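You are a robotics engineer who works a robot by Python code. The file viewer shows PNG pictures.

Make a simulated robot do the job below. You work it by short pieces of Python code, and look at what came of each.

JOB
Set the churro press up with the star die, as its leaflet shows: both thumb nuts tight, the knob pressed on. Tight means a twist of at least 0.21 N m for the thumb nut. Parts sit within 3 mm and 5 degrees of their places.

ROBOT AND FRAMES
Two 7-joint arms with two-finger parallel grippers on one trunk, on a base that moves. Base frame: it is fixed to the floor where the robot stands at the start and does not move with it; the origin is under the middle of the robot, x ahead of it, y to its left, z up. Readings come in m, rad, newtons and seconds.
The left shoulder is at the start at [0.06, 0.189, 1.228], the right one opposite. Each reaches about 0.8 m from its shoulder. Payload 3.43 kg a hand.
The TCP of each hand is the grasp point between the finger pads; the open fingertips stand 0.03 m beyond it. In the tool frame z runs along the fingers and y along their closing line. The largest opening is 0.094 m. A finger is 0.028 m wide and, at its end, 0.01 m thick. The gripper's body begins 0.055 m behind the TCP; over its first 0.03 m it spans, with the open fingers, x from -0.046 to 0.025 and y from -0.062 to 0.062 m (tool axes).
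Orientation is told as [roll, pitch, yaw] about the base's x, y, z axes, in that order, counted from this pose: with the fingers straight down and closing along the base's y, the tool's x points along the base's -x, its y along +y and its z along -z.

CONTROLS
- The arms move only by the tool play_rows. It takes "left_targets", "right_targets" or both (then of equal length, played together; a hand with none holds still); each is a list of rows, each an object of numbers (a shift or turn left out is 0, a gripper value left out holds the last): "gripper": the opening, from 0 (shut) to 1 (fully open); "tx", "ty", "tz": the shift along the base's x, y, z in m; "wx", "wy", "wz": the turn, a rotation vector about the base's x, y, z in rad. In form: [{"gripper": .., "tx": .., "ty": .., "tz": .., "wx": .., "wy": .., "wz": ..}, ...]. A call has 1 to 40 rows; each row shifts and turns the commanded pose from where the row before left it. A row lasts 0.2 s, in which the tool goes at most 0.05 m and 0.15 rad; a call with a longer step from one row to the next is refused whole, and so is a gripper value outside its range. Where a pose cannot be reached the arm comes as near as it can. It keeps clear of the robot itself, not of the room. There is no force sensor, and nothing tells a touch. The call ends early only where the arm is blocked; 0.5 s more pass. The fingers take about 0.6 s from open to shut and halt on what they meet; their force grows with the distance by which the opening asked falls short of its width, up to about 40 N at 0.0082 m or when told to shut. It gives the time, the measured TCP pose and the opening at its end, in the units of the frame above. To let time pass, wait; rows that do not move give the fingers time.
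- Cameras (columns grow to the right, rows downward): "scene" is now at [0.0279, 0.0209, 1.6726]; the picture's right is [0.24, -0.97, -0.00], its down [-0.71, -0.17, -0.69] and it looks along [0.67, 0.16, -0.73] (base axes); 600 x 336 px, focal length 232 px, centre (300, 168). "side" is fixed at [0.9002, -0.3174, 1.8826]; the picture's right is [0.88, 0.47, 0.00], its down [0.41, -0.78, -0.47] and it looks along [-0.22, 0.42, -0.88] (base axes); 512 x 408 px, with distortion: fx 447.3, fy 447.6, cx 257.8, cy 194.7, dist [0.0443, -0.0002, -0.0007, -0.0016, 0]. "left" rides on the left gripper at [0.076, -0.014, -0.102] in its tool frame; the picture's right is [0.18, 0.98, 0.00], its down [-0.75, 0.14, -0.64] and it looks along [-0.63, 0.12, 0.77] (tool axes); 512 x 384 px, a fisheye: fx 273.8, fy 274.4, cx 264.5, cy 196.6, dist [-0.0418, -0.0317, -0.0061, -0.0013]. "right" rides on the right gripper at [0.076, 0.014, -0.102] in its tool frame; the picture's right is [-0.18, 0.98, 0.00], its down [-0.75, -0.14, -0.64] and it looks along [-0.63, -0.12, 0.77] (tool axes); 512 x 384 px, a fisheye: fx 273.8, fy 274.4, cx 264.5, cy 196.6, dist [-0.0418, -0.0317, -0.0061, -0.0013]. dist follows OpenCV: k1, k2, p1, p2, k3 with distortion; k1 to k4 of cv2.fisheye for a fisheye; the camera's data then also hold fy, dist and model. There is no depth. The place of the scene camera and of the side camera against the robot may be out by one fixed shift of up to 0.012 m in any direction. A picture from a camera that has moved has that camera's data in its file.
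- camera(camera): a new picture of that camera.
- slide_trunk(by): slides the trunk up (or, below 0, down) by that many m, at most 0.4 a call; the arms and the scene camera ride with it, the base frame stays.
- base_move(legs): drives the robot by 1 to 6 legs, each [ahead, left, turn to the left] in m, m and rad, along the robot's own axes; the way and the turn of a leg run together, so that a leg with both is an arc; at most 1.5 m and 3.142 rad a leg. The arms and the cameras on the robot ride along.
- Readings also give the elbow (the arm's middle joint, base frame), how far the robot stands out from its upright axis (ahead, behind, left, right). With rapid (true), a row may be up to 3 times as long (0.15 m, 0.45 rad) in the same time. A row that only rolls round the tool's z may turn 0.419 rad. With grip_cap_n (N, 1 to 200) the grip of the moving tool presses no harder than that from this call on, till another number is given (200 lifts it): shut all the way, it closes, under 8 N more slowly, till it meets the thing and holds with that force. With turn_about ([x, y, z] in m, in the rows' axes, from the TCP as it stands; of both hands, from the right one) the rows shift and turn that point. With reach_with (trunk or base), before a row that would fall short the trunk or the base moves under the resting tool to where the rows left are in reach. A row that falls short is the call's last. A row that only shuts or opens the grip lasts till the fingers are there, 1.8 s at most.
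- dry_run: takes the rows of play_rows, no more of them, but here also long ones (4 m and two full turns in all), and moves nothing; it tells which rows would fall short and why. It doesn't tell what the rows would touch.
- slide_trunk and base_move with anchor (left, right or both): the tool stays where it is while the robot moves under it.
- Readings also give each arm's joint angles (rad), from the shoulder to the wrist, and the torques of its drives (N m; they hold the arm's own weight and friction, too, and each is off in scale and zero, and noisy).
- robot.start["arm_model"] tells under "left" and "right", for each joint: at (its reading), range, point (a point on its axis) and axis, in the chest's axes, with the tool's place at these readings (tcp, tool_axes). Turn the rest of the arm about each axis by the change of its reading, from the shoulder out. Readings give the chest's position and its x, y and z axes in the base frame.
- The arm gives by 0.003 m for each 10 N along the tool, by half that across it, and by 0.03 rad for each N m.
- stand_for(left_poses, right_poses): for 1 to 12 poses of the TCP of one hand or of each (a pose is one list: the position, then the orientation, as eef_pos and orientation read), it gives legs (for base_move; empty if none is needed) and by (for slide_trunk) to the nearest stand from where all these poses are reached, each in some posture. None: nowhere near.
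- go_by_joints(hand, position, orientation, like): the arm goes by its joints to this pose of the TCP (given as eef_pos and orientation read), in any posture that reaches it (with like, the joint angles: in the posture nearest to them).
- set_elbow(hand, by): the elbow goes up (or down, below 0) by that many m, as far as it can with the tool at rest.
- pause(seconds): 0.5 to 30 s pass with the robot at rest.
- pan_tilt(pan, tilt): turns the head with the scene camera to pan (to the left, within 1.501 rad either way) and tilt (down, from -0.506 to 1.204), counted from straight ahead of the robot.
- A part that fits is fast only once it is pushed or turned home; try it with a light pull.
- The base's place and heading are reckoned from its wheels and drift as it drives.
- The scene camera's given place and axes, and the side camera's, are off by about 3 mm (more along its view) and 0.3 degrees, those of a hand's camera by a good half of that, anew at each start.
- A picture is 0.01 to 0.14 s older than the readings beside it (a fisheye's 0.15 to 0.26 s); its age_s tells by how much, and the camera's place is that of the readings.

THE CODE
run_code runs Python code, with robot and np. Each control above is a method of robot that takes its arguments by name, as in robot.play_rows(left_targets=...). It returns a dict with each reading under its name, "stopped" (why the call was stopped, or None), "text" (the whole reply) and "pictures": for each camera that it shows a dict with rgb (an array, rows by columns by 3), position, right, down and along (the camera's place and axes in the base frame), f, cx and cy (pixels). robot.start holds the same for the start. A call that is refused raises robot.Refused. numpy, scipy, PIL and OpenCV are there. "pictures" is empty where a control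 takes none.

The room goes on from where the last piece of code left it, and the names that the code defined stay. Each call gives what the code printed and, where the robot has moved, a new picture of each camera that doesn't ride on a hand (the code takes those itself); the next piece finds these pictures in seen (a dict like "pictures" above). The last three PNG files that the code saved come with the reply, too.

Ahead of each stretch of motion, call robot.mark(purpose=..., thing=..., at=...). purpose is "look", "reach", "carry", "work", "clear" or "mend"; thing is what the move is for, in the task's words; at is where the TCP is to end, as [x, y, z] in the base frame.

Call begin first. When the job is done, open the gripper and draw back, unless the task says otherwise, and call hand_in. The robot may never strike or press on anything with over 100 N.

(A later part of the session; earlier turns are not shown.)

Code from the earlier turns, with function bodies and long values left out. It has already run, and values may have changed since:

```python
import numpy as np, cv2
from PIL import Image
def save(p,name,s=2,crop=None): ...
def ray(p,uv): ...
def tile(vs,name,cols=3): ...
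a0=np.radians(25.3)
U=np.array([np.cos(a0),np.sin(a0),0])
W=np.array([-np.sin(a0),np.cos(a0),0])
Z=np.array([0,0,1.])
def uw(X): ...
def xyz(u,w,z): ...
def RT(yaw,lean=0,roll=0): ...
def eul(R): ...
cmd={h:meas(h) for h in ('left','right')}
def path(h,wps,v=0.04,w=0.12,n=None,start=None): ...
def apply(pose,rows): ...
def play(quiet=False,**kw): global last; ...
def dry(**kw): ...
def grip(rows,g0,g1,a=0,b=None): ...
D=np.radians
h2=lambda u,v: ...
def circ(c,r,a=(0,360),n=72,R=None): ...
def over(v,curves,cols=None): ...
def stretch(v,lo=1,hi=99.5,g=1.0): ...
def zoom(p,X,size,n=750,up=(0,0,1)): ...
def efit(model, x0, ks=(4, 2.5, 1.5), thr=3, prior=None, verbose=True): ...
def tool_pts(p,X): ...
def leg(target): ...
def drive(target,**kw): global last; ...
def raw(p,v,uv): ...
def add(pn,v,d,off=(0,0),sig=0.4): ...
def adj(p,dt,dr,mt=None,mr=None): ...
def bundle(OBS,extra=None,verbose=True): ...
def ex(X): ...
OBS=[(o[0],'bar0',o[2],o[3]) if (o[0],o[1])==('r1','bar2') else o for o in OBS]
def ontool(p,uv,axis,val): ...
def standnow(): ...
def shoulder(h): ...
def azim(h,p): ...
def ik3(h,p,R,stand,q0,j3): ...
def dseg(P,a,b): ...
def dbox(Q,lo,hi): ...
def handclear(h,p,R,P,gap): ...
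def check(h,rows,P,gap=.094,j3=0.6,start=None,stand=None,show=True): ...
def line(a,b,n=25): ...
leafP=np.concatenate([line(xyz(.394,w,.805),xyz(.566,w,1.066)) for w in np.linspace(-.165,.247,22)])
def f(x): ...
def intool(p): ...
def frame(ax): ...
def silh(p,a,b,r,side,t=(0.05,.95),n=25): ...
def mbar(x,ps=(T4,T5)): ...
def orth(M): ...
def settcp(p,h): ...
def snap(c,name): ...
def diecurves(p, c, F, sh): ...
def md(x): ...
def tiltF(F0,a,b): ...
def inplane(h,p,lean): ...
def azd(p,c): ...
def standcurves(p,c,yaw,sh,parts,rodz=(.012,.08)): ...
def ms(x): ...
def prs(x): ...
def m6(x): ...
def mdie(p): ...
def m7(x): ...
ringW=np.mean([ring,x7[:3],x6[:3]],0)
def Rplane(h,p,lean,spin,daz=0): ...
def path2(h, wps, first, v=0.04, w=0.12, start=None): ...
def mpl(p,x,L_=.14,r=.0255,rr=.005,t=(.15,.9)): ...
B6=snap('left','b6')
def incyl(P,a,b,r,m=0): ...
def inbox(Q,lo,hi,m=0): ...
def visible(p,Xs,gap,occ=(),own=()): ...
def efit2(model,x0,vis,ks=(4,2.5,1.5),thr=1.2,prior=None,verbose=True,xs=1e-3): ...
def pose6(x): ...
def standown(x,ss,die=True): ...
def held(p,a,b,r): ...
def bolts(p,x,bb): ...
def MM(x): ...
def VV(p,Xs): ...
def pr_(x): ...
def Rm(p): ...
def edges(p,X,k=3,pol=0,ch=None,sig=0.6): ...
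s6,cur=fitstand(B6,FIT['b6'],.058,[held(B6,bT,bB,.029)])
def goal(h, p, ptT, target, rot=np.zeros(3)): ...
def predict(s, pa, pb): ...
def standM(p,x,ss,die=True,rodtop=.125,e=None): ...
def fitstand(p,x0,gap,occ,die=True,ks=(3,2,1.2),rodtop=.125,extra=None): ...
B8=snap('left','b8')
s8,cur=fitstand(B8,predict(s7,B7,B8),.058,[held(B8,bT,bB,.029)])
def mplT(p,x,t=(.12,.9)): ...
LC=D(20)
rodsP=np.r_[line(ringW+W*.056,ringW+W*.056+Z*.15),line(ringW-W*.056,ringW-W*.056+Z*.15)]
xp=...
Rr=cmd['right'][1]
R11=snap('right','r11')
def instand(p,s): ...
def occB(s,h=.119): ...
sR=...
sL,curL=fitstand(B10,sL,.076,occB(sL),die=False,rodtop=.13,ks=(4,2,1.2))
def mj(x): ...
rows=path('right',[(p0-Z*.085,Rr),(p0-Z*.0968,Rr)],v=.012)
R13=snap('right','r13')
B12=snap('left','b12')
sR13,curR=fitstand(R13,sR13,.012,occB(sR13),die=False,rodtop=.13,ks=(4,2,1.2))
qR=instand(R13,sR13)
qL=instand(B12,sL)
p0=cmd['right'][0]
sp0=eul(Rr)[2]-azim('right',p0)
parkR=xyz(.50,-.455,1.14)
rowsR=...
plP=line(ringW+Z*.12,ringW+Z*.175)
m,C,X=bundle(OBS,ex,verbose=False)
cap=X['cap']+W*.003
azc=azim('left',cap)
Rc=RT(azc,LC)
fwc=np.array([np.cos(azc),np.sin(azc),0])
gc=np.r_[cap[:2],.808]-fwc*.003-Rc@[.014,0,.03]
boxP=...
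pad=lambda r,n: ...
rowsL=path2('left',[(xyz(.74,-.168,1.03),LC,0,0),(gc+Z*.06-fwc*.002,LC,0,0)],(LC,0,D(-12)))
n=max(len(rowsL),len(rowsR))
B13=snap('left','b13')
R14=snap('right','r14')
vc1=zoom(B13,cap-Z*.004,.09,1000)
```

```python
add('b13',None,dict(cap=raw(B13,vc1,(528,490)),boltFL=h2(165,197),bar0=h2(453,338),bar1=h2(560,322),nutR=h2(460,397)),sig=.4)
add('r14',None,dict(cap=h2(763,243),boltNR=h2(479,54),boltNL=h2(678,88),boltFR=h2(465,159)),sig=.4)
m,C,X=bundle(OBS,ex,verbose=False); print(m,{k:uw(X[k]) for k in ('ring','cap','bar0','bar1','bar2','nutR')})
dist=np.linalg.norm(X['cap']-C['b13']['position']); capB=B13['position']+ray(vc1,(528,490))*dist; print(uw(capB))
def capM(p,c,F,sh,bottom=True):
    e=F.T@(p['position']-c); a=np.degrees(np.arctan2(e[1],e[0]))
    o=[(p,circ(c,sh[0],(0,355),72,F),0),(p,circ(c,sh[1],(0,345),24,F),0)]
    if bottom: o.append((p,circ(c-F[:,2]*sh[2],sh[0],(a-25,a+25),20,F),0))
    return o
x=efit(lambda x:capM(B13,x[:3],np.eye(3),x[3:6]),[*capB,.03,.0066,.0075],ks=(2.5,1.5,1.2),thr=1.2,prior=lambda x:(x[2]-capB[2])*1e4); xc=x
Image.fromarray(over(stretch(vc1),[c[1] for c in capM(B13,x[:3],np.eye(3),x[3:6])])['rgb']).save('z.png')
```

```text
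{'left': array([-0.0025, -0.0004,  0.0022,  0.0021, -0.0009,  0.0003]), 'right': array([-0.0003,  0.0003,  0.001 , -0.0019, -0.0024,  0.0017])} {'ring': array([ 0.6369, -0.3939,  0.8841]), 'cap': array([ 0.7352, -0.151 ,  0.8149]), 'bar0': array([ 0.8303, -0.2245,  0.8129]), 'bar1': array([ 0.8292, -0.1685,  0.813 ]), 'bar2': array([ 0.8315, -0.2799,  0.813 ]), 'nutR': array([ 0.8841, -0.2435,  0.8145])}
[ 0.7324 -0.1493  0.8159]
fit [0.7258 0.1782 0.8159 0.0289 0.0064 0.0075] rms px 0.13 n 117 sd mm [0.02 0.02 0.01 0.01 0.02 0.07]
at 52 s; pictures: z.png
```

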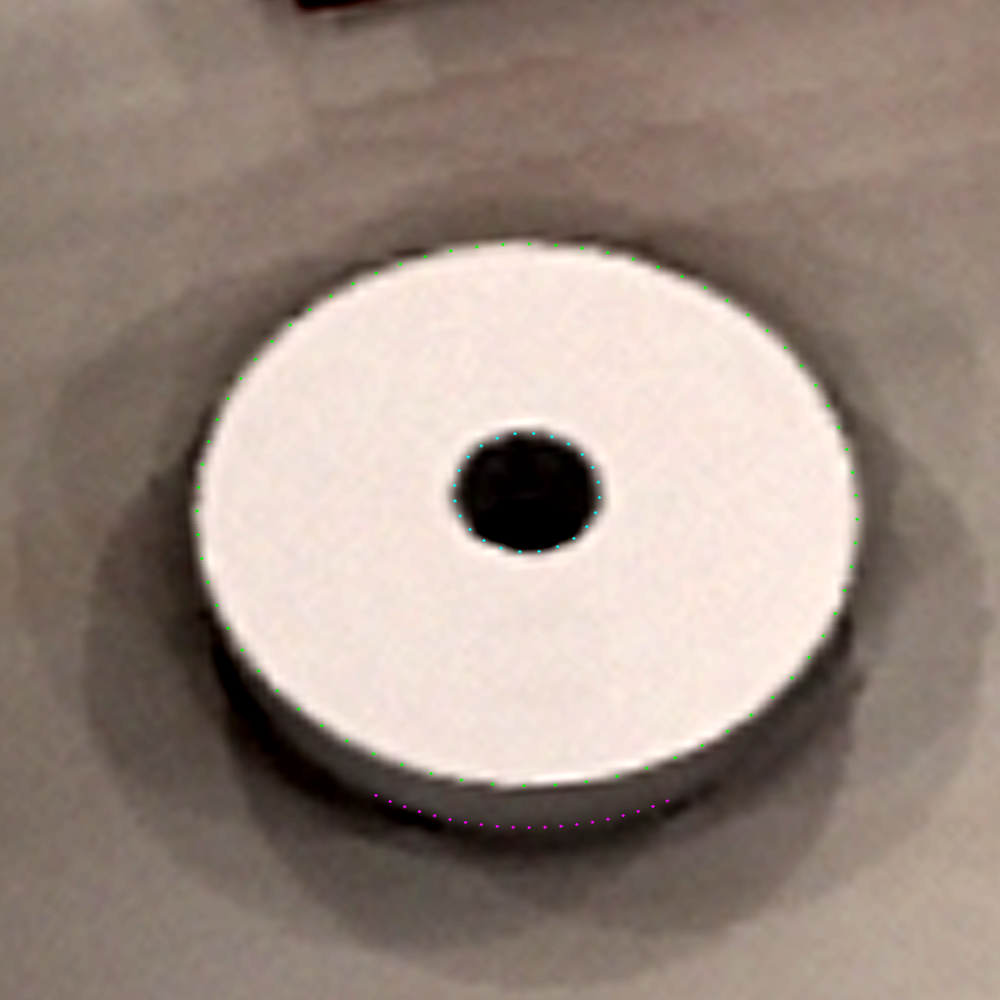

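```python
CS=[.029,.0065,.008]
xc=efit(lambda x:capM(B13,x[:3],np.eye(3),CS,False),xc[:3],ks=(1.5,1.2))
cornerL=np.array([.016,.0006,.028])
g1,R1_=goal('left',B13,cornerL,xc-Z*.0068-fwc*.003)
robot.mark(purpose="reach",thing="barrel cap",at=list(g1))
play(left=grip(path('left',[(g1,R1_)],v=.02),.076,.070))
B14=snap('left','b14')
xc2=efit(lambda x:capM(B14,x[:3],np.eye(3),CS,False),xc+(B14['tcp'][0]-B14['cmd'][0])-(B13['tcp'][0]-B13['cmd'][0]),ks=(4,2,1.2))
d=xc2-tool_pts(B14,cornerL); print('cap top rel corner',d@fwc,d@Rc[:,1],d[2])
v=zoom(B14,xc2,.11,1100)
Image.fromarray(over(stretch(v),[c[1] for c in capM(B14,xc2,np.eye(3),CS)])['rgb']).save('z.png')
```

```text
fit [0.7263 0.1782 0.8153] rms px 0.14 n 96 sd mm [0.05 0.02 0.08]
left t 53.4 pos [0.7288 0.1811 0.8407] uw [ 0.7363 -0.1477  0.8407] err mm [-1.6  2.9  1.8] rot [-0.0019 -0.0009  0.0038] gap 0.0705 
  q [-0.309, 0.967, 0.555, 1.365, 0.002, -0.094, 0.003] tq [-0.15, -14.51, -7.72, -2.3, -0.02, -0.49, 0.0] stopped None
b14 camtcp-cmd [-2.2  1.5  2.7] [-0.0025 -0.0016  0.005 ] read-cmd [-1.6  2.9  1.8]
fit [0.726  0.1789 0.8151] rms px 0.16 n 96 sd mm [0.05 0.02 0.05]
cap top rel corner 0.0031663149062247623 -0.0013251578071709063 0.005272378520034482
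at 53 s; pictures: scene, side, z.png
```

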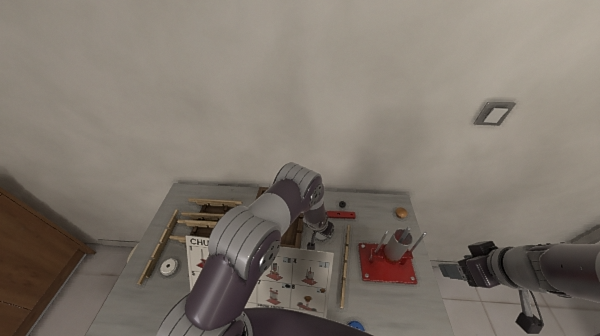

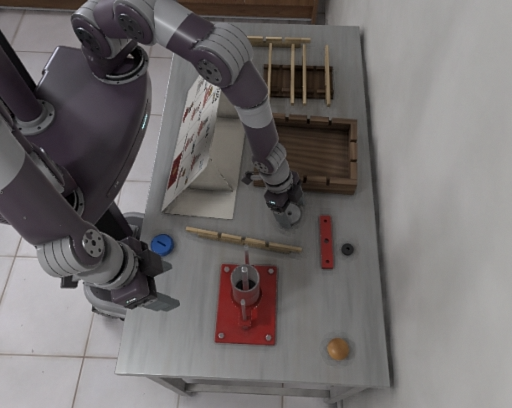

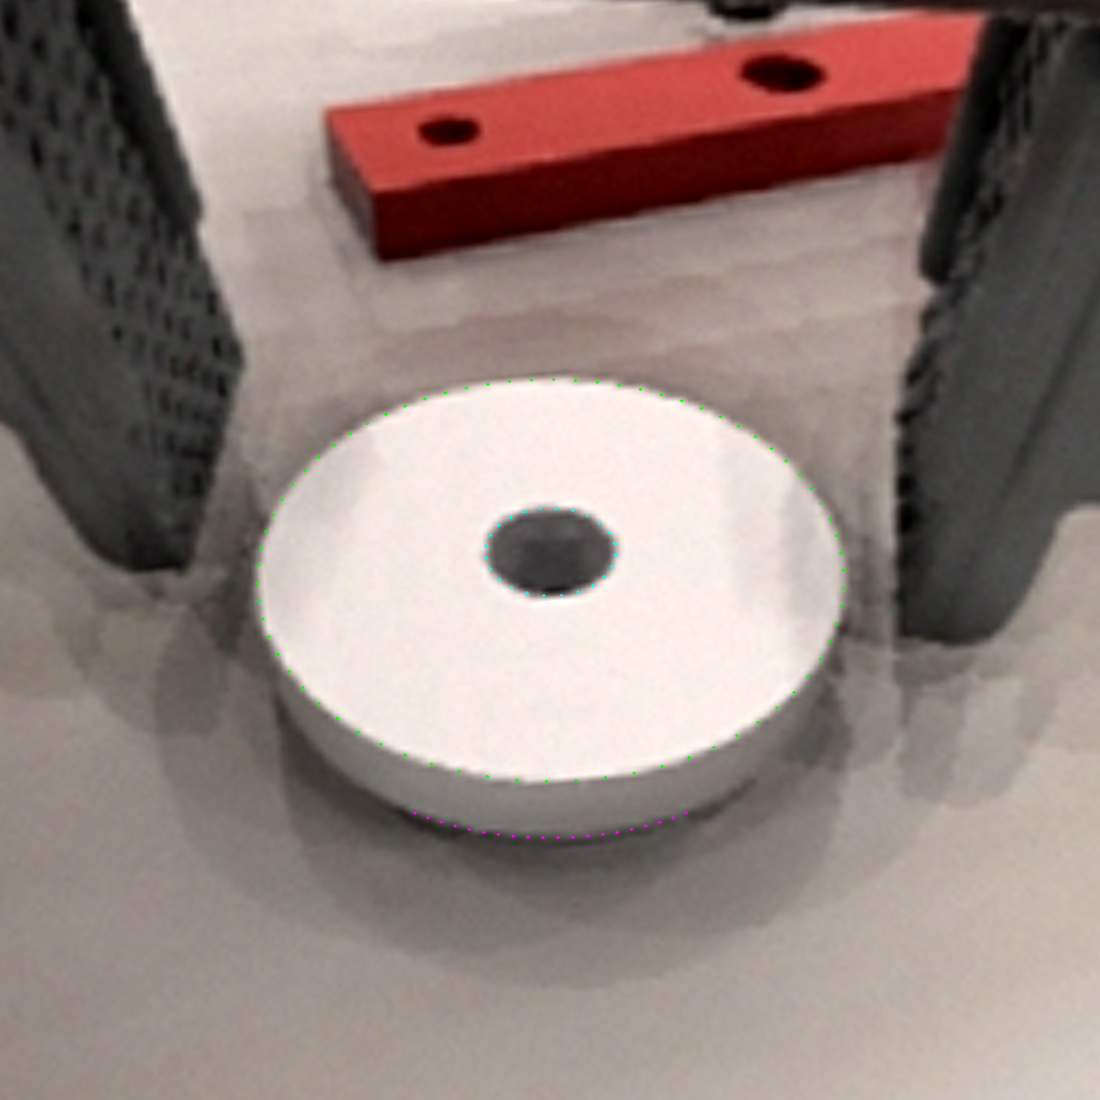

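```python
d=-Rc[:,1]*.0012-Z*.0015
play(left=[dict(tx=d[0],ty=d[1],tz=d[2],gripper=.064/.094),dict(gripper=0.0)],grip_cap_n=25)
B15=snap('left','b15')
def mcap(p,bottom=False): return lambda x:capM(p,x[:3],tiltF(np.eye(3),x[3],x[4]),CS,bottom)
x=efit(mcap(B15),[*xc2,0,0],ks=(3,2,1.2))
capT=B15['tcp'][1].T@(x[:3]-B15['tcp'][0]); print(capT)
d=x[:3]-tool_pts(B15,cornerL); print('cap top rel corner',d@fwc,d@Rc[:,1],d[2])
v=zoom(B15,xc2,.11,1100)
Image.fromarray(over(stretch(v),[c[1] for c in mcap(B15,True)(x)])['rgb']).save('z.png')
# plunger tip in stand frame from the parked right camera and earlier views
sR14,curR=fitstand(R14,np.r_[ringW,0,0,.008],.06,occB(np.r_[ringW,0,0,.008]),die=False,rodtop=.13,ks=(4,2,1.2))
q14=instand(R14,sR14); q13=instand(R13,sR13); q8=instand(B8,s8); q6=instand(B6,s6)
w14=zoom(q14,[0,0,.14],.16,900); w13=zoom(q13,[0,0,.14],.16,900)
cs=[np.array([[0,0,z] for z in (.17,.175,.18)]),np.array([[0,s_*.056,z] for z in (.14,.145,.15,.155) for s_ in (1,-1)]),circ([0,0,.118],.029)]
tile([over(stretch(w14),cs),over(stretch(w13),cs)],'z2.png',2)
```

```text
left t 54.6 pos [0.7287 0.1781 0.84  ] uw [ 0.7349 -0.1504  0.84  ] err mm [-1.7  1.1  2.6] rot [ 0.0038 -0.0001  0.0028] gap 0.0572 
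  q [-0.316, 0.972, 0.553, 1.365, 0.066, -0.101, -0.054] tq [-0.19, -14.61, -7.66, -2.29, 0.06, -0.47, -0.06] stopped None
b15 camtcp-cmd [-2.9  0.5  2.4] [ 0.0019 -0.0036  0.0034] read-cmd [-1.7  1.1  2.6]
fit [ 0.7245  0.1781  0.8152 -0.0009  0.0073] rms px 0.2 n 96 sd mm [0.09 0.02 0.09 1.52 1.64]
[0.0113 0.0006 0.022 ]
cap top rel corner 0.0023313731444410284 -4.774330896911424e-05 0.0072268119887802795
rms 0.37 med 0.19 n 322
stand [ 0.6352 -0.3947  0.886 ] [-0.0096  0.0053  0.0059]
at 55 s; pictures: scene, side, z.png, z2.png
```

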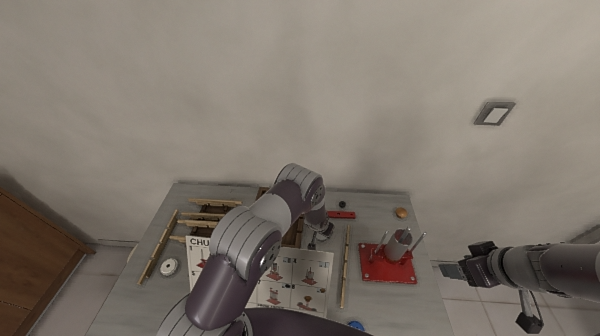

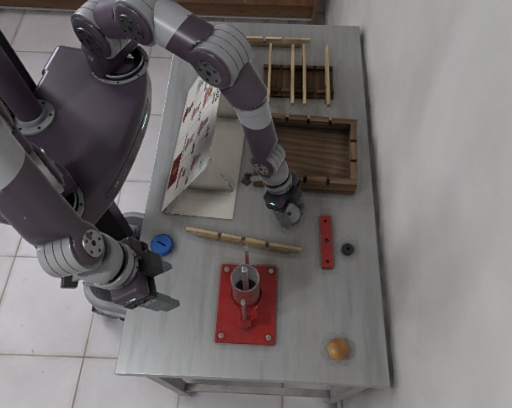

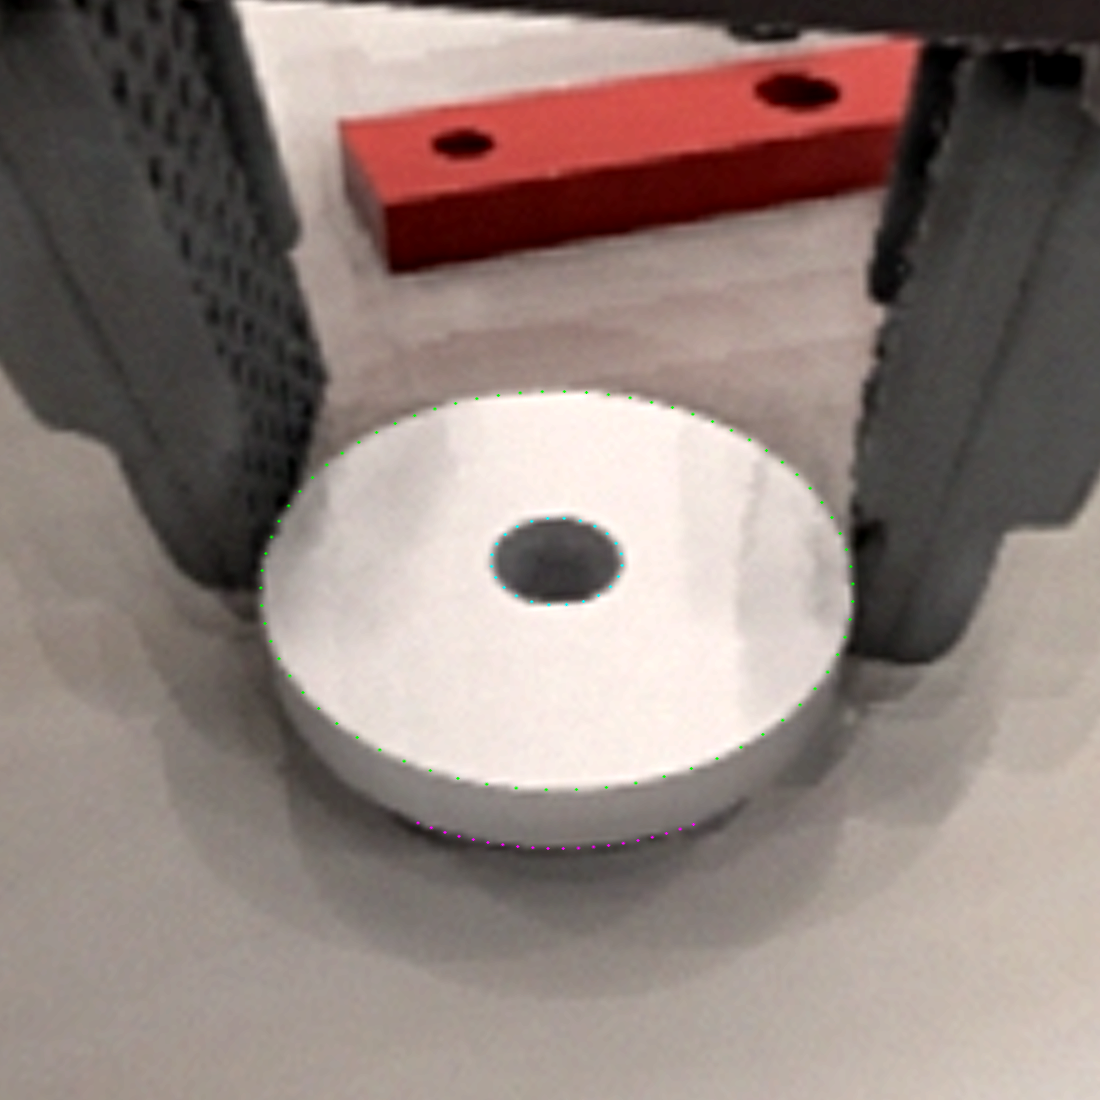

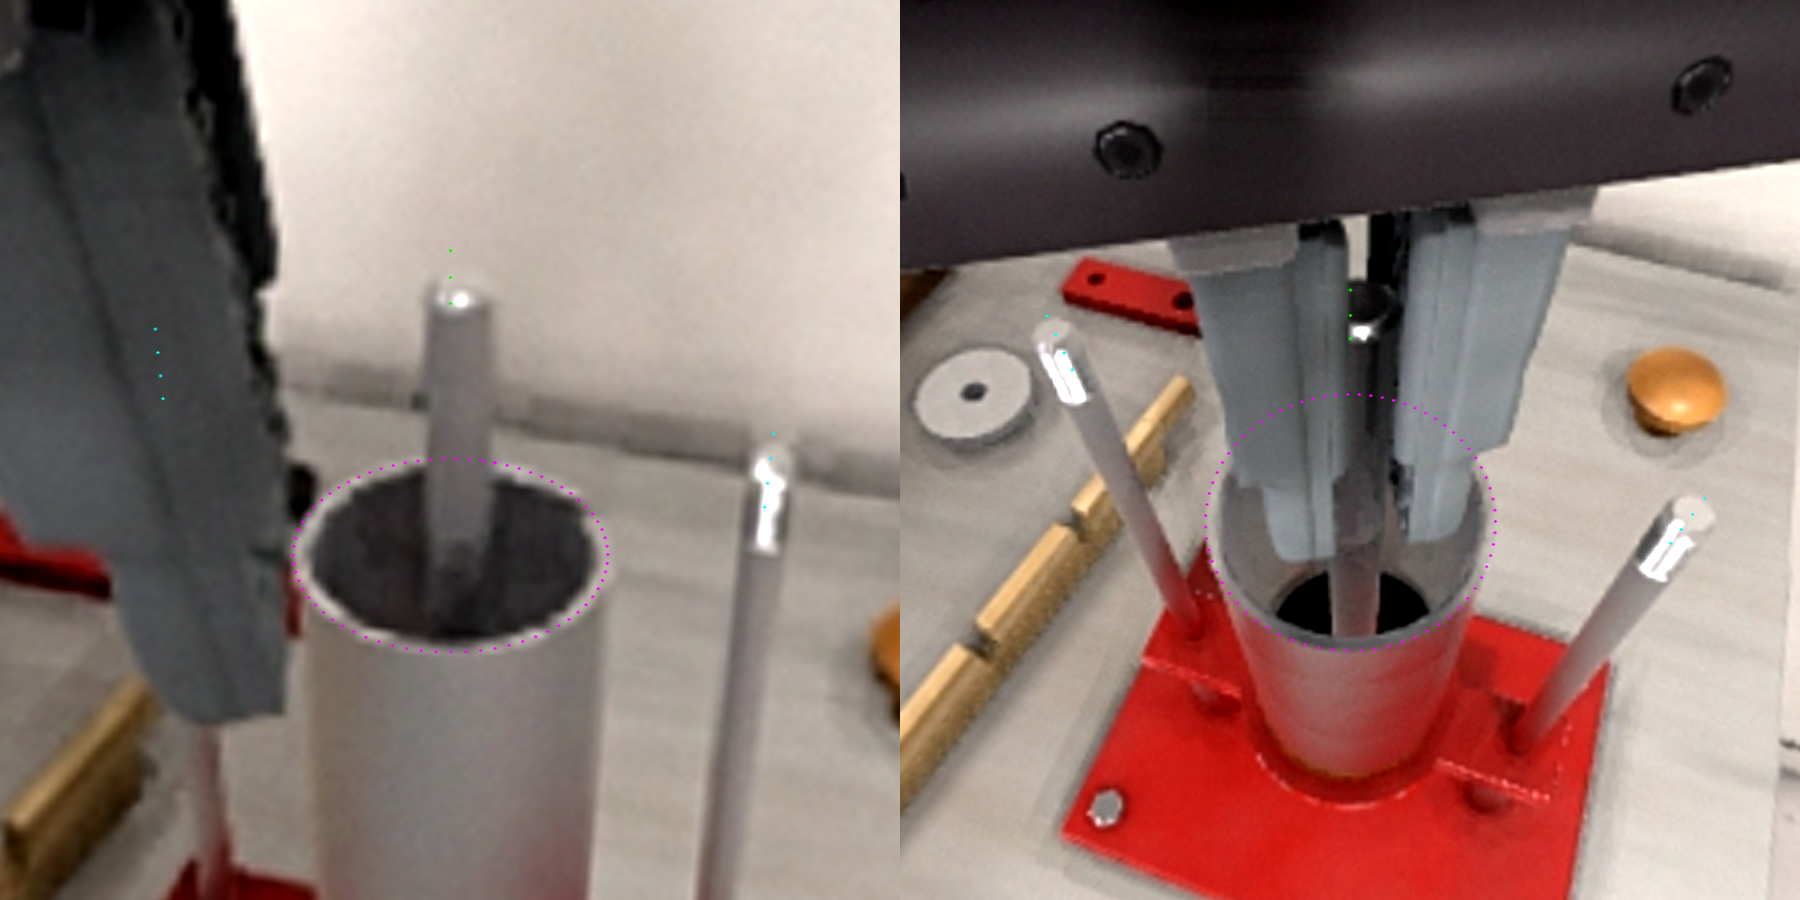

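```python
p0=cmd['left'][0]; ringL=ringW+xyz(-.0003,.0045,.001); offL=np.array([-.0012,-.0005,.0025])
azs=azim('left',ringL); Rcs=RT(azs,LC)
hov=ringL+Z*.200-W*.001-Rcs@capT-offL
rows=path2('left',[(p0+Z*.05,LC,0,0),(xyz(.745,-.168,1.03),LC,0,0),(xyz(.70,-.27,1.115),LC,0,0),(hov+Z*.008+W*.03+U*.012,LC,0,0),(hov,LC,0,azs-azim('left',hov))],(LC,0,0))
check('left',rows,np.r_[leafP,rodsP+W*.004,plP+W*.004],gap=.058,j3=.46); dry(left=rows)
```

```text
[ 0.736 -0.152  0.848] [-0.32  0.99  0.47  1.43 -0.   -0.1   0.  ] 0.0 {'finger': 161, 'body': 144, 'cam': 101, 'wrist': 60, 'fore': 47}
[ 0.736 -0.152  0.877] [-0.32  0.91  0.46  1.49 -0.01 -0.07  0.01] 0.0 {'finger': 161, 'body': 128, 'cam': 85, 'wrist': 58, 'fore': 56}
[ 0.737 -0.153  0.913] [-0.32  0.8   0.46  1.55 -0.02 -0.02  0.02] 0.0 {'finger': 156, 'body': 109, 'cam': 66, 'wrist': 65, 'fore': 69}
[ 0.74  -0.156  0.952] [-0.32  0.7   0.46  1.57  0.01  0.06 -0.01] 0.0 {'finger': 138, 'body': 97, 'cam': 48, 'wrist': 80, 'fore': 90}
[ 0.743 -0.161  0.989] [-0.33  0.61  0.46  1.58  0.    0.15 -0.  ] 0.0 {'finger': 130, 'body': 101, 'cam': 41, 'wrist': 95, 'fore': 117}
[ 0.745 -0.166  1.021] [-0.33  0.53  0.46  1.57  0.    0.24 -0.  ] 0.0 {'finger': 130, 'body': 112, 'cam': 49, 'wrist': 110, 'fore': 143}
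[ 0.742 -0.176  1.05 ] [-0.35  0.47  0.46  1.55  0.    0.32 -0.  ] 0.0 {'finger': 133, 'body': 120, 'cam': 62, 'wrist': 123, 'fore': 164}
[ 0.732 -0.199  1.078] [-0.41  0.41  0.46  1.52  0.    0.4  -0.  ] 0.0 {'finger': 124, 'body': 128, 'cam': 78, 'wrist': 136, 'fore': 185}
[ 0.718 -0.231  1.102] [-0.48  0.38  0.46  1.48  0.    0.48 -0.  ] 0.0 {'finger': 97, 'body': 141, 'cam': 94, 'wrist': 150, 'fore': 203}
[ 0.703 -0.263  1.114] [-0.54  0.38  0.46  1.42  0.    0.54 -0.  ] 0.0 {'finger': 72, 'body': 135, 'cam': 106, 'wrist': 161, 'fore': 214}
[ 0.688 -0.293  1.115] [-0.61  0.41  0.46  1.37  0.    0.56 -0.  ] 0.0 {'finger': 53, 'body': 128, 'cam': 112, 'wrist': 165, 'fore': 218}
[ 0.67  -0.325  1.116] [-0.68  0.44  0.46  1.31  0.    0.59 -0.  ] 0.0 {'finger': 41, 'body': 117, 'cam': 123, 'wrist': 153, 'fore': 225}
[ 0.653 -0.358  1.116] [-0.74  0.48  0.46  1.22  0.    0.63 -0.  ] 0.0 {'finger': 26, 'body': 112, 'cam': 138, 'wrist': 140, 'fore': 218}
[ 0.642 -0.384  1.112] [-0.78  0.53  0.46  1.14  0.    0.66 -0.  ] 0.0 {'finger': 27, 'body': 103, 'cam': 143, 'wrist': 129, 'fore': 208}
[ 0.639 -0.393  1.108] [-0.8   0.56  0.46  1.11  0.    0.67 -0.  ] 0.0 {'finger': 32, 'body': 98, 'cam': 138, 'wrist': 124, 'fore': 203}
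min mm {'finger': 26, 'body': 97, 'cam': 41, 'wrist': 58, 'fore': 47}
every row is in reach
at 55 s; pictures: scene, side
```

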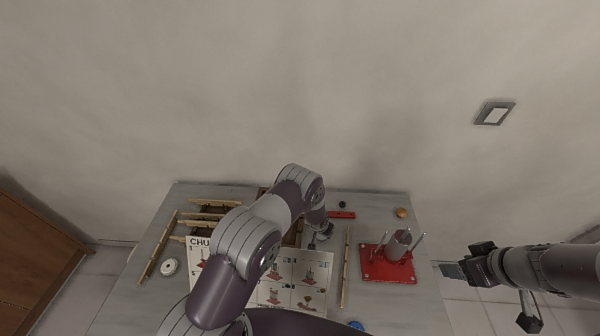

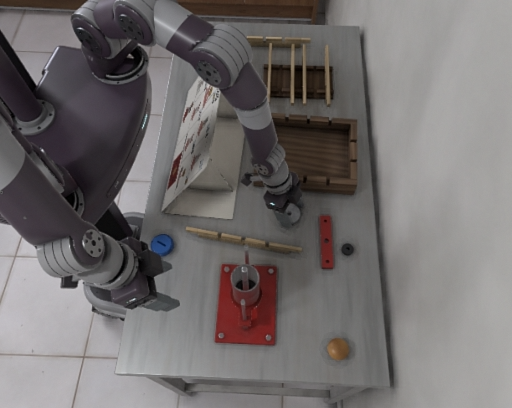

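```python
robot.mark(purpose="carry",thing="barrel cap",at=list(hov-Z*.073))
play(left=rows)
B16=snap('left','b16'); R15=snap('right','r15')
upL=Rc.T@Z
def capocc(p): return [held(p,capT,capT-upL*.008,.029),held(p,capT,capT-upL*.014,.0255)]
g=np.r_[ringL,0,.003,.0075]
s16,curL=fitstand(B16,g,.058,occB(g)+capocc(B16),die=False,rodtop=.13,ks=(4,2,1.2))
s15,curR=fitstand(R15,sR14,.06,occB(sR14),die=False,rodtop=.13,ks=(3,2,1.2))
qL=instand(B16,s16); qR=instand(R15,s15)
wa=zoom(qL,[0,0,.16],.16,900); wb=zoom(qR,[0,0,.17],.12,900)
tile([wa,wb,over(zoom(B16,ringW,.25,900),curL,[0]*99),over(zoom(R15,ringW,.3,900),curR,[0]*99)],'z.png',2)
```

```text
left t 58.1 pos [ 0.7428 -0.0841  1.1099] uw [ 0.6356 -0.3935  1.1099] err mm [-2.7 -1.5  1.8] rot [ 0.0005 -0.0048  0.0014] gap 0.0572 
  q [-0.805, 0.649, 0.218, 1.306, -0.009, 0.614, 0.012] tq [0.25, -15.19, -10.02, -5.44, 0.04, -0.55, -0.04] stopped None
b16 camtcp-cmd [-2.4 -0.5  1.2] [ 0.0017 -0.0065  0.0017] read-cmd [-2.7 -1.5  1.8]
r15 camtcp-cmd [ 0.5  1.9 -0.6] [ 0.005  -0.0017  0.0002] read-cmd [-2.2  2.1  0.6]
rms 0.33 med 0.16 n 126
stand [ 0.6355 -0.3887  0.8858] [-0.0019  0.0011  0.0093]
rms 0.38 med 0.21 n 322
stand [ 0.6368 -0.3947  0.8843] [-0.0096  0.0054  0.0062]
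at 58 s; pictures: scene, side, z.png
```

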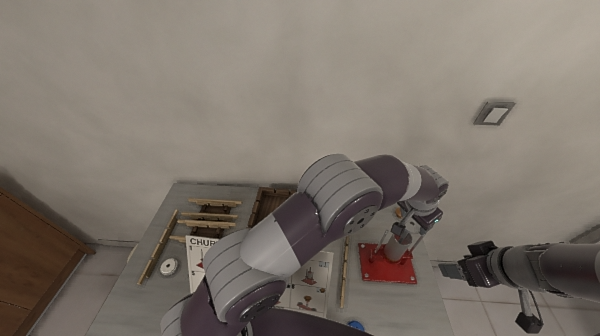

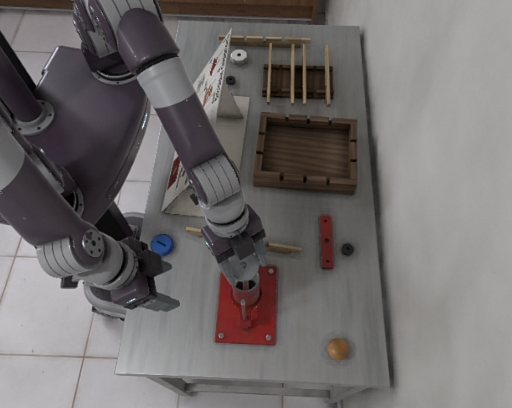

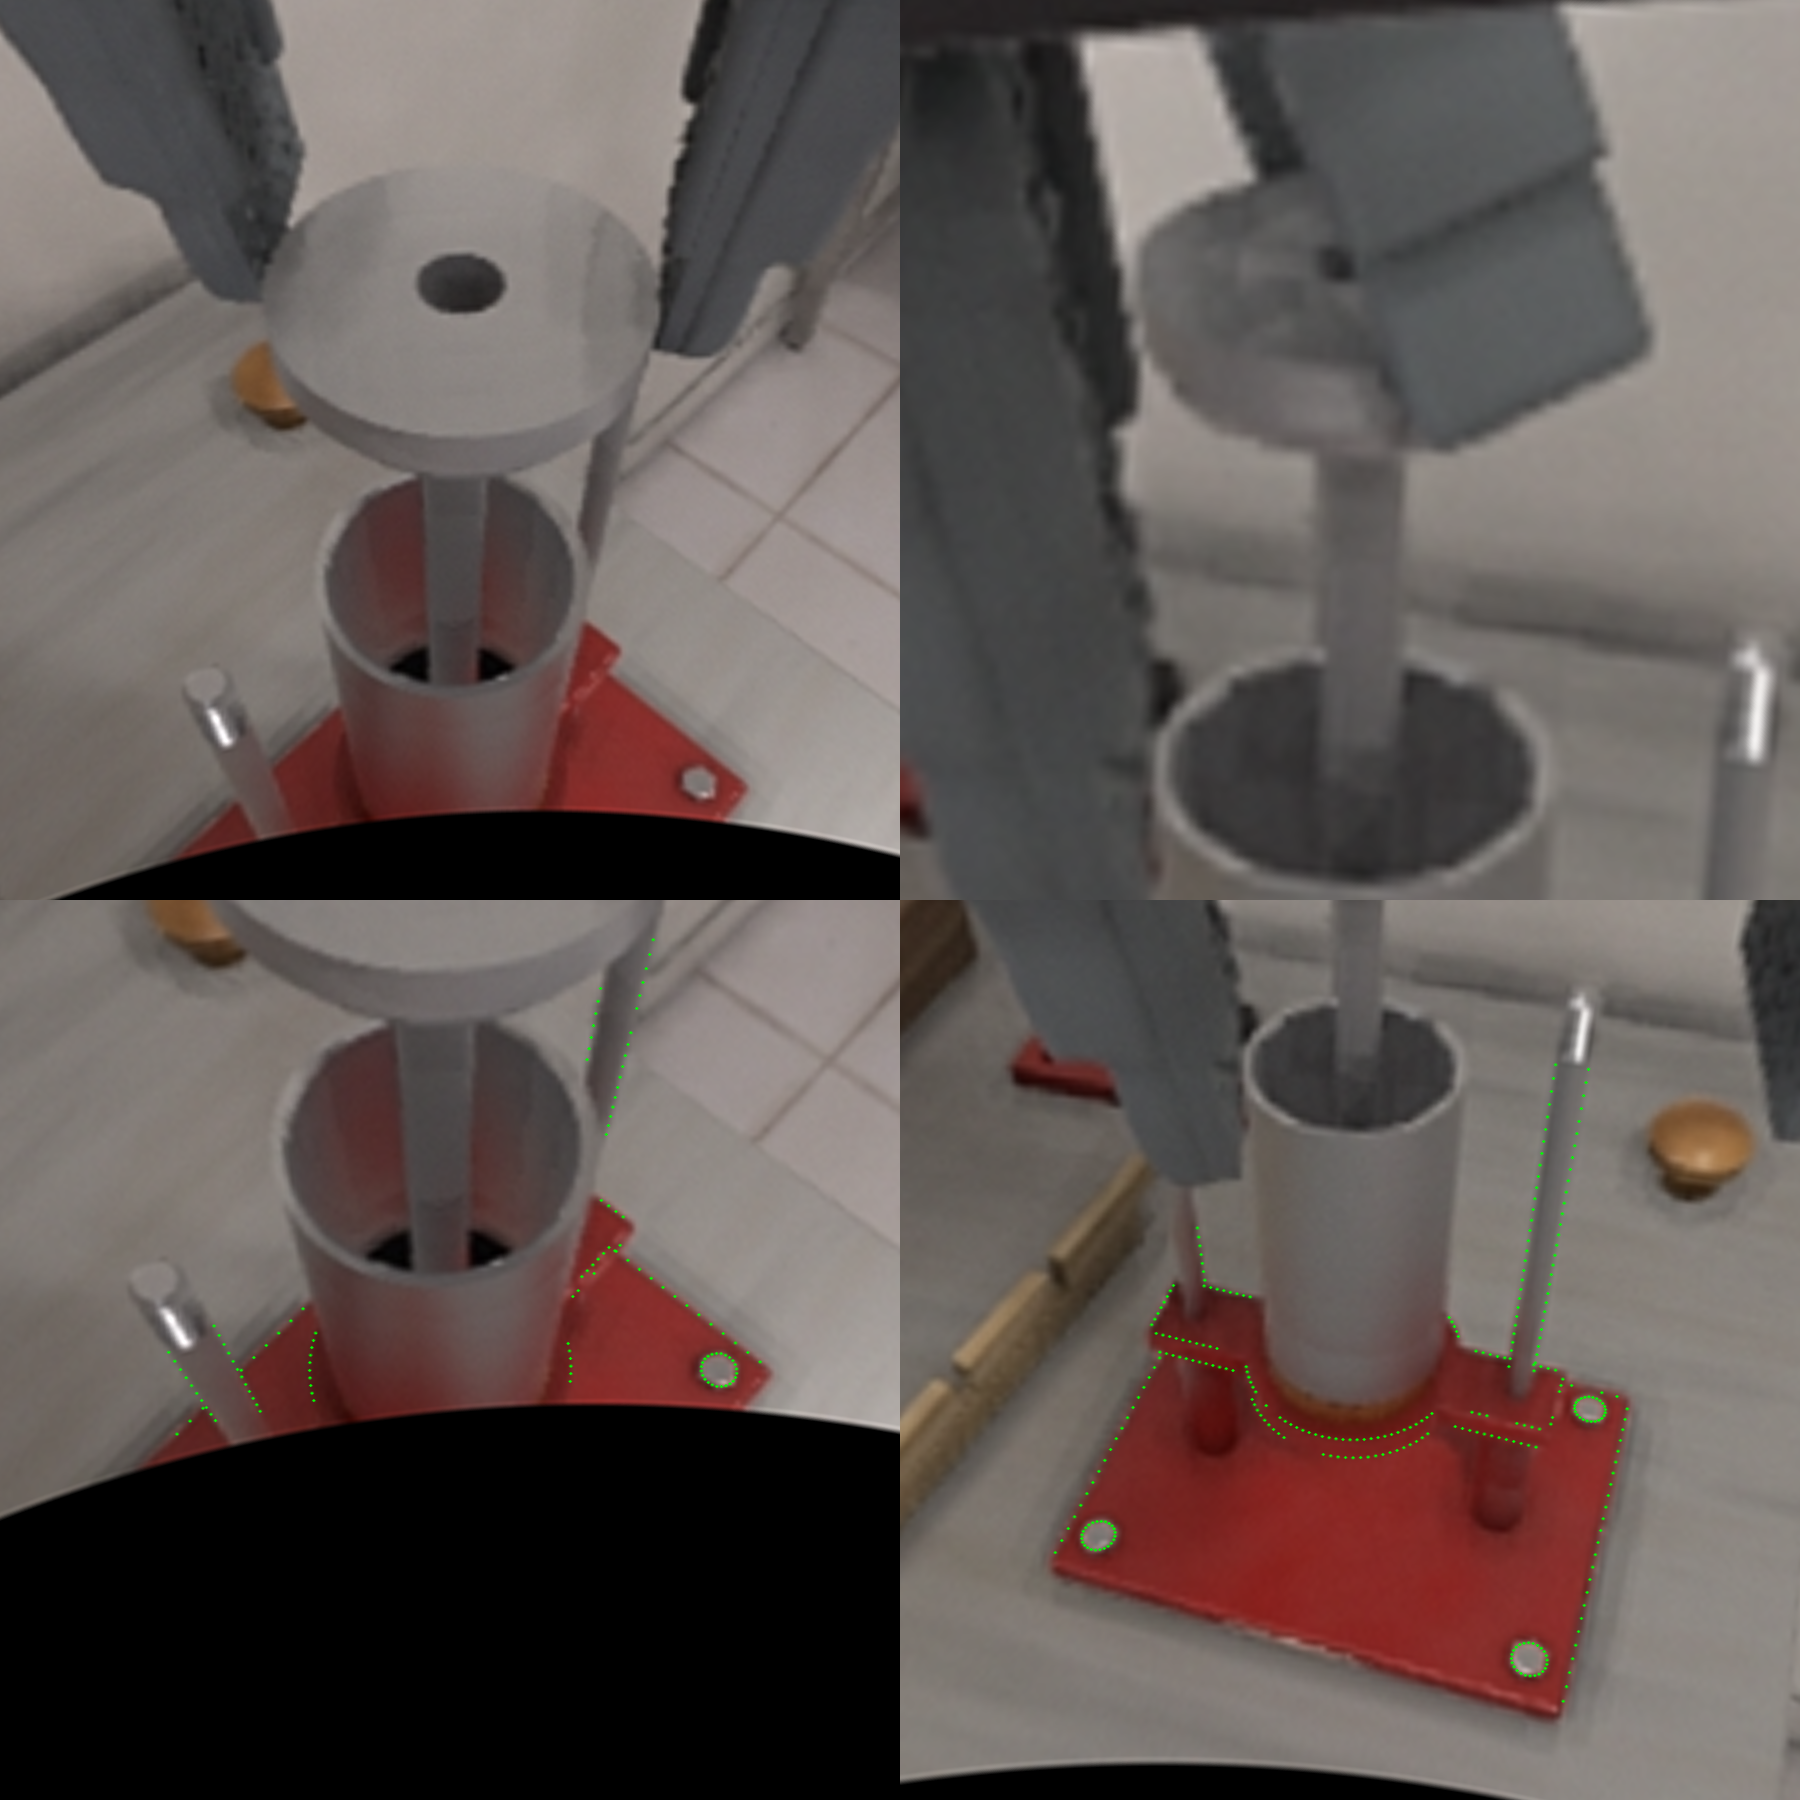

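```python
q14=instand(R14,sR14)
def mrod(x):
    b=np.array([x[0],x[1],.02]); t=np.array([x[2],x[3],.174]); out=[]
    for sd in (1,-1):
        out+=[(qL,silh(qL,b,t,.006,sd,(.62,.9),20),0),(q14,silh(q14,b,t,.006,sd,(.68,.96),20),0),(qR,silh(qR,b,t,.006,sd,(.68,.93),20),0)]
    return out
xr=efit(mrod,[0,0,0,-.001],ks=(2.5,1.5,1.2),thr=1,prior=lambda x:x[:2]/.0005*.5)
def mrim(x):
    aL,aR=azd(qL,x[:3]),azd(qR,x[:3])
    return [(qL,circ(x[:3],.026,(aL-110,aL+110),40),0),(qR,circ(x[:3],.026,(aR-140,aR+140),50),0)]
xm=efit(mrim,[0,0,.119],ks=(2,1.2),thr=1)
c0=qL['tcp'][0]+qL['tcp'][1]@capT; print('cap by left',c0)
xl=efit(mcap(qL,True),[*c0,0,0],ks=(2,1.2),thr=1)
def mcR(x):
    aR=azd(qR,x[:3])
    return [(qR,circ(x[:3]-Z*.008,.029,(aR-85,aR+5),25),0),(qR,circ(x[:3],.029,(aR-165,aR-95),20),0)]
xx=efit(lambda x:mcR(x)+mcap(qL,True)(x),xl,ks=(2.5,1.5,1.2),thr=1)
tip=np.array([xr[2],xr[3],.174]); print('tip',tip,'cap',xl[:3],xx[:3])
cs=mrod(xr)+mrim(xm)+mcR(xx)+mcap(qL,True)(xx)
tile([over(wa,[c[1] for c in cs if c[0] is qL]),over(wb,[c[1] for c in cs if c[0] is qR])],'z.png',2)
```

```text
fit [ 0.0005 -0.0009  0.0001 -0.0016] rms px 0.42 n 118 sd mm [0.7  0.63 0.23 0.18]
fit [ 0.0001 -0.0003  0.1178] rms px 0.37 n 90 sd mm [0.11 0.09 0.16]
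cap by left [-0.0007 -0.0014  0.1989]
fit [-0.0008 -0.0014  0.1989  0.0046  0.0003] rms px 0.34 n 113 sd mm [0.13 0.14 0.18 2.98 3.06]
fit [-0.0005 -0.0017  0.1985  0.0009 -0.004 ] rms px 0.42 n 150 sd mm [0.08 0.08 0.1  3.12 3.25]
tip [ 0.0001 -0.0016  0.174 ] cap [-0.0008 -0.0014  0.1989] [-0.0005 -0.0017  0.1985]
at 58 s; pictures: z.png
```

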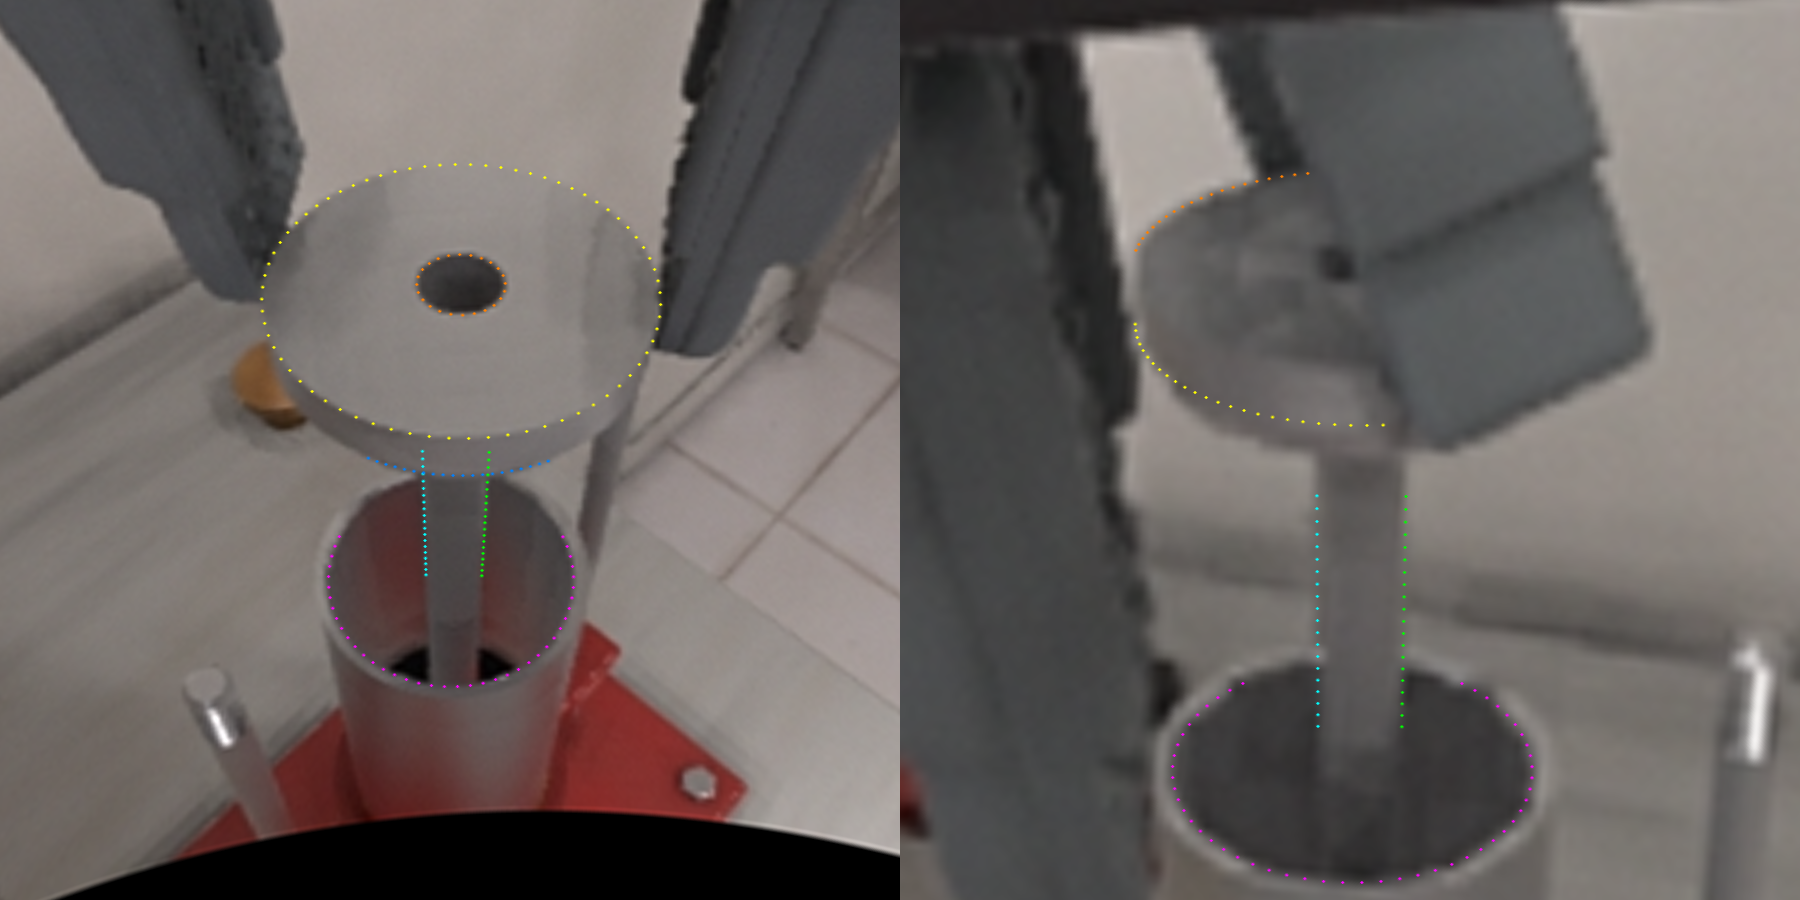

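```python
p0=cmd['left'][0]; Rl=cmd['left'][1]; dl=xyz(.0006,0,0)
play(left=path('left',[(p0+dl-Z*.006,Rl),(p0+dl-Z*.020,Rl)],v=.006))
B17=snap('left','b17'); R16=snap('right','r16')
tile([zoom(B17,ringL+Z*.16,.16,900),zoom(R16,ringW+Z*.17,.12,900)],'z.png',2)
x=efit(mcap(B17),[*tool_pts(B17,capT),0,0],ks=(3,2,1.2),thr=1); print(B17['tcp'][1].T@(x[:3]-B17['tcp'][0]),capT)
```

```text
left t 59.7 pos [ 0.7451 -0.0823  1.0897] uw [ 0.6385 -0.3928  1.0897] err mm [-0.9  0.   1.6] rot [ 0.0021 -0.0058  0.0021] gap 0.0572 
  q [-0.803, 0.672, 0.237, 1.307, -0.009, 0.569, 0.009] tq [0.25, -15.24, -9.98, -5.08, 0.05, -0.48, -0.06] stopped None
b17 camtcp-cmd [-1.5 -0.9  3.4] [-0.0011 -0.0076  0.0026] read-cmd [-0.9  0.   1.6]
r16 camtcp-cmd [ 0.6  1.8 -0.7] [ 0.0052 -0.0015  0.0002] read-cmd [-1.9  1.8  1.9]
fit [ 0.7425 -0.0813  1.0667  0.0003  0.0029] rms px 0.27 n 93 sd mm [0.13 0.05 0.13 2.17 2.37]
[0.0112 0.0006 0.0223] [0.0113 0.0006 0.022 ]
at 60 s; pictures: scene, side, z.png
```

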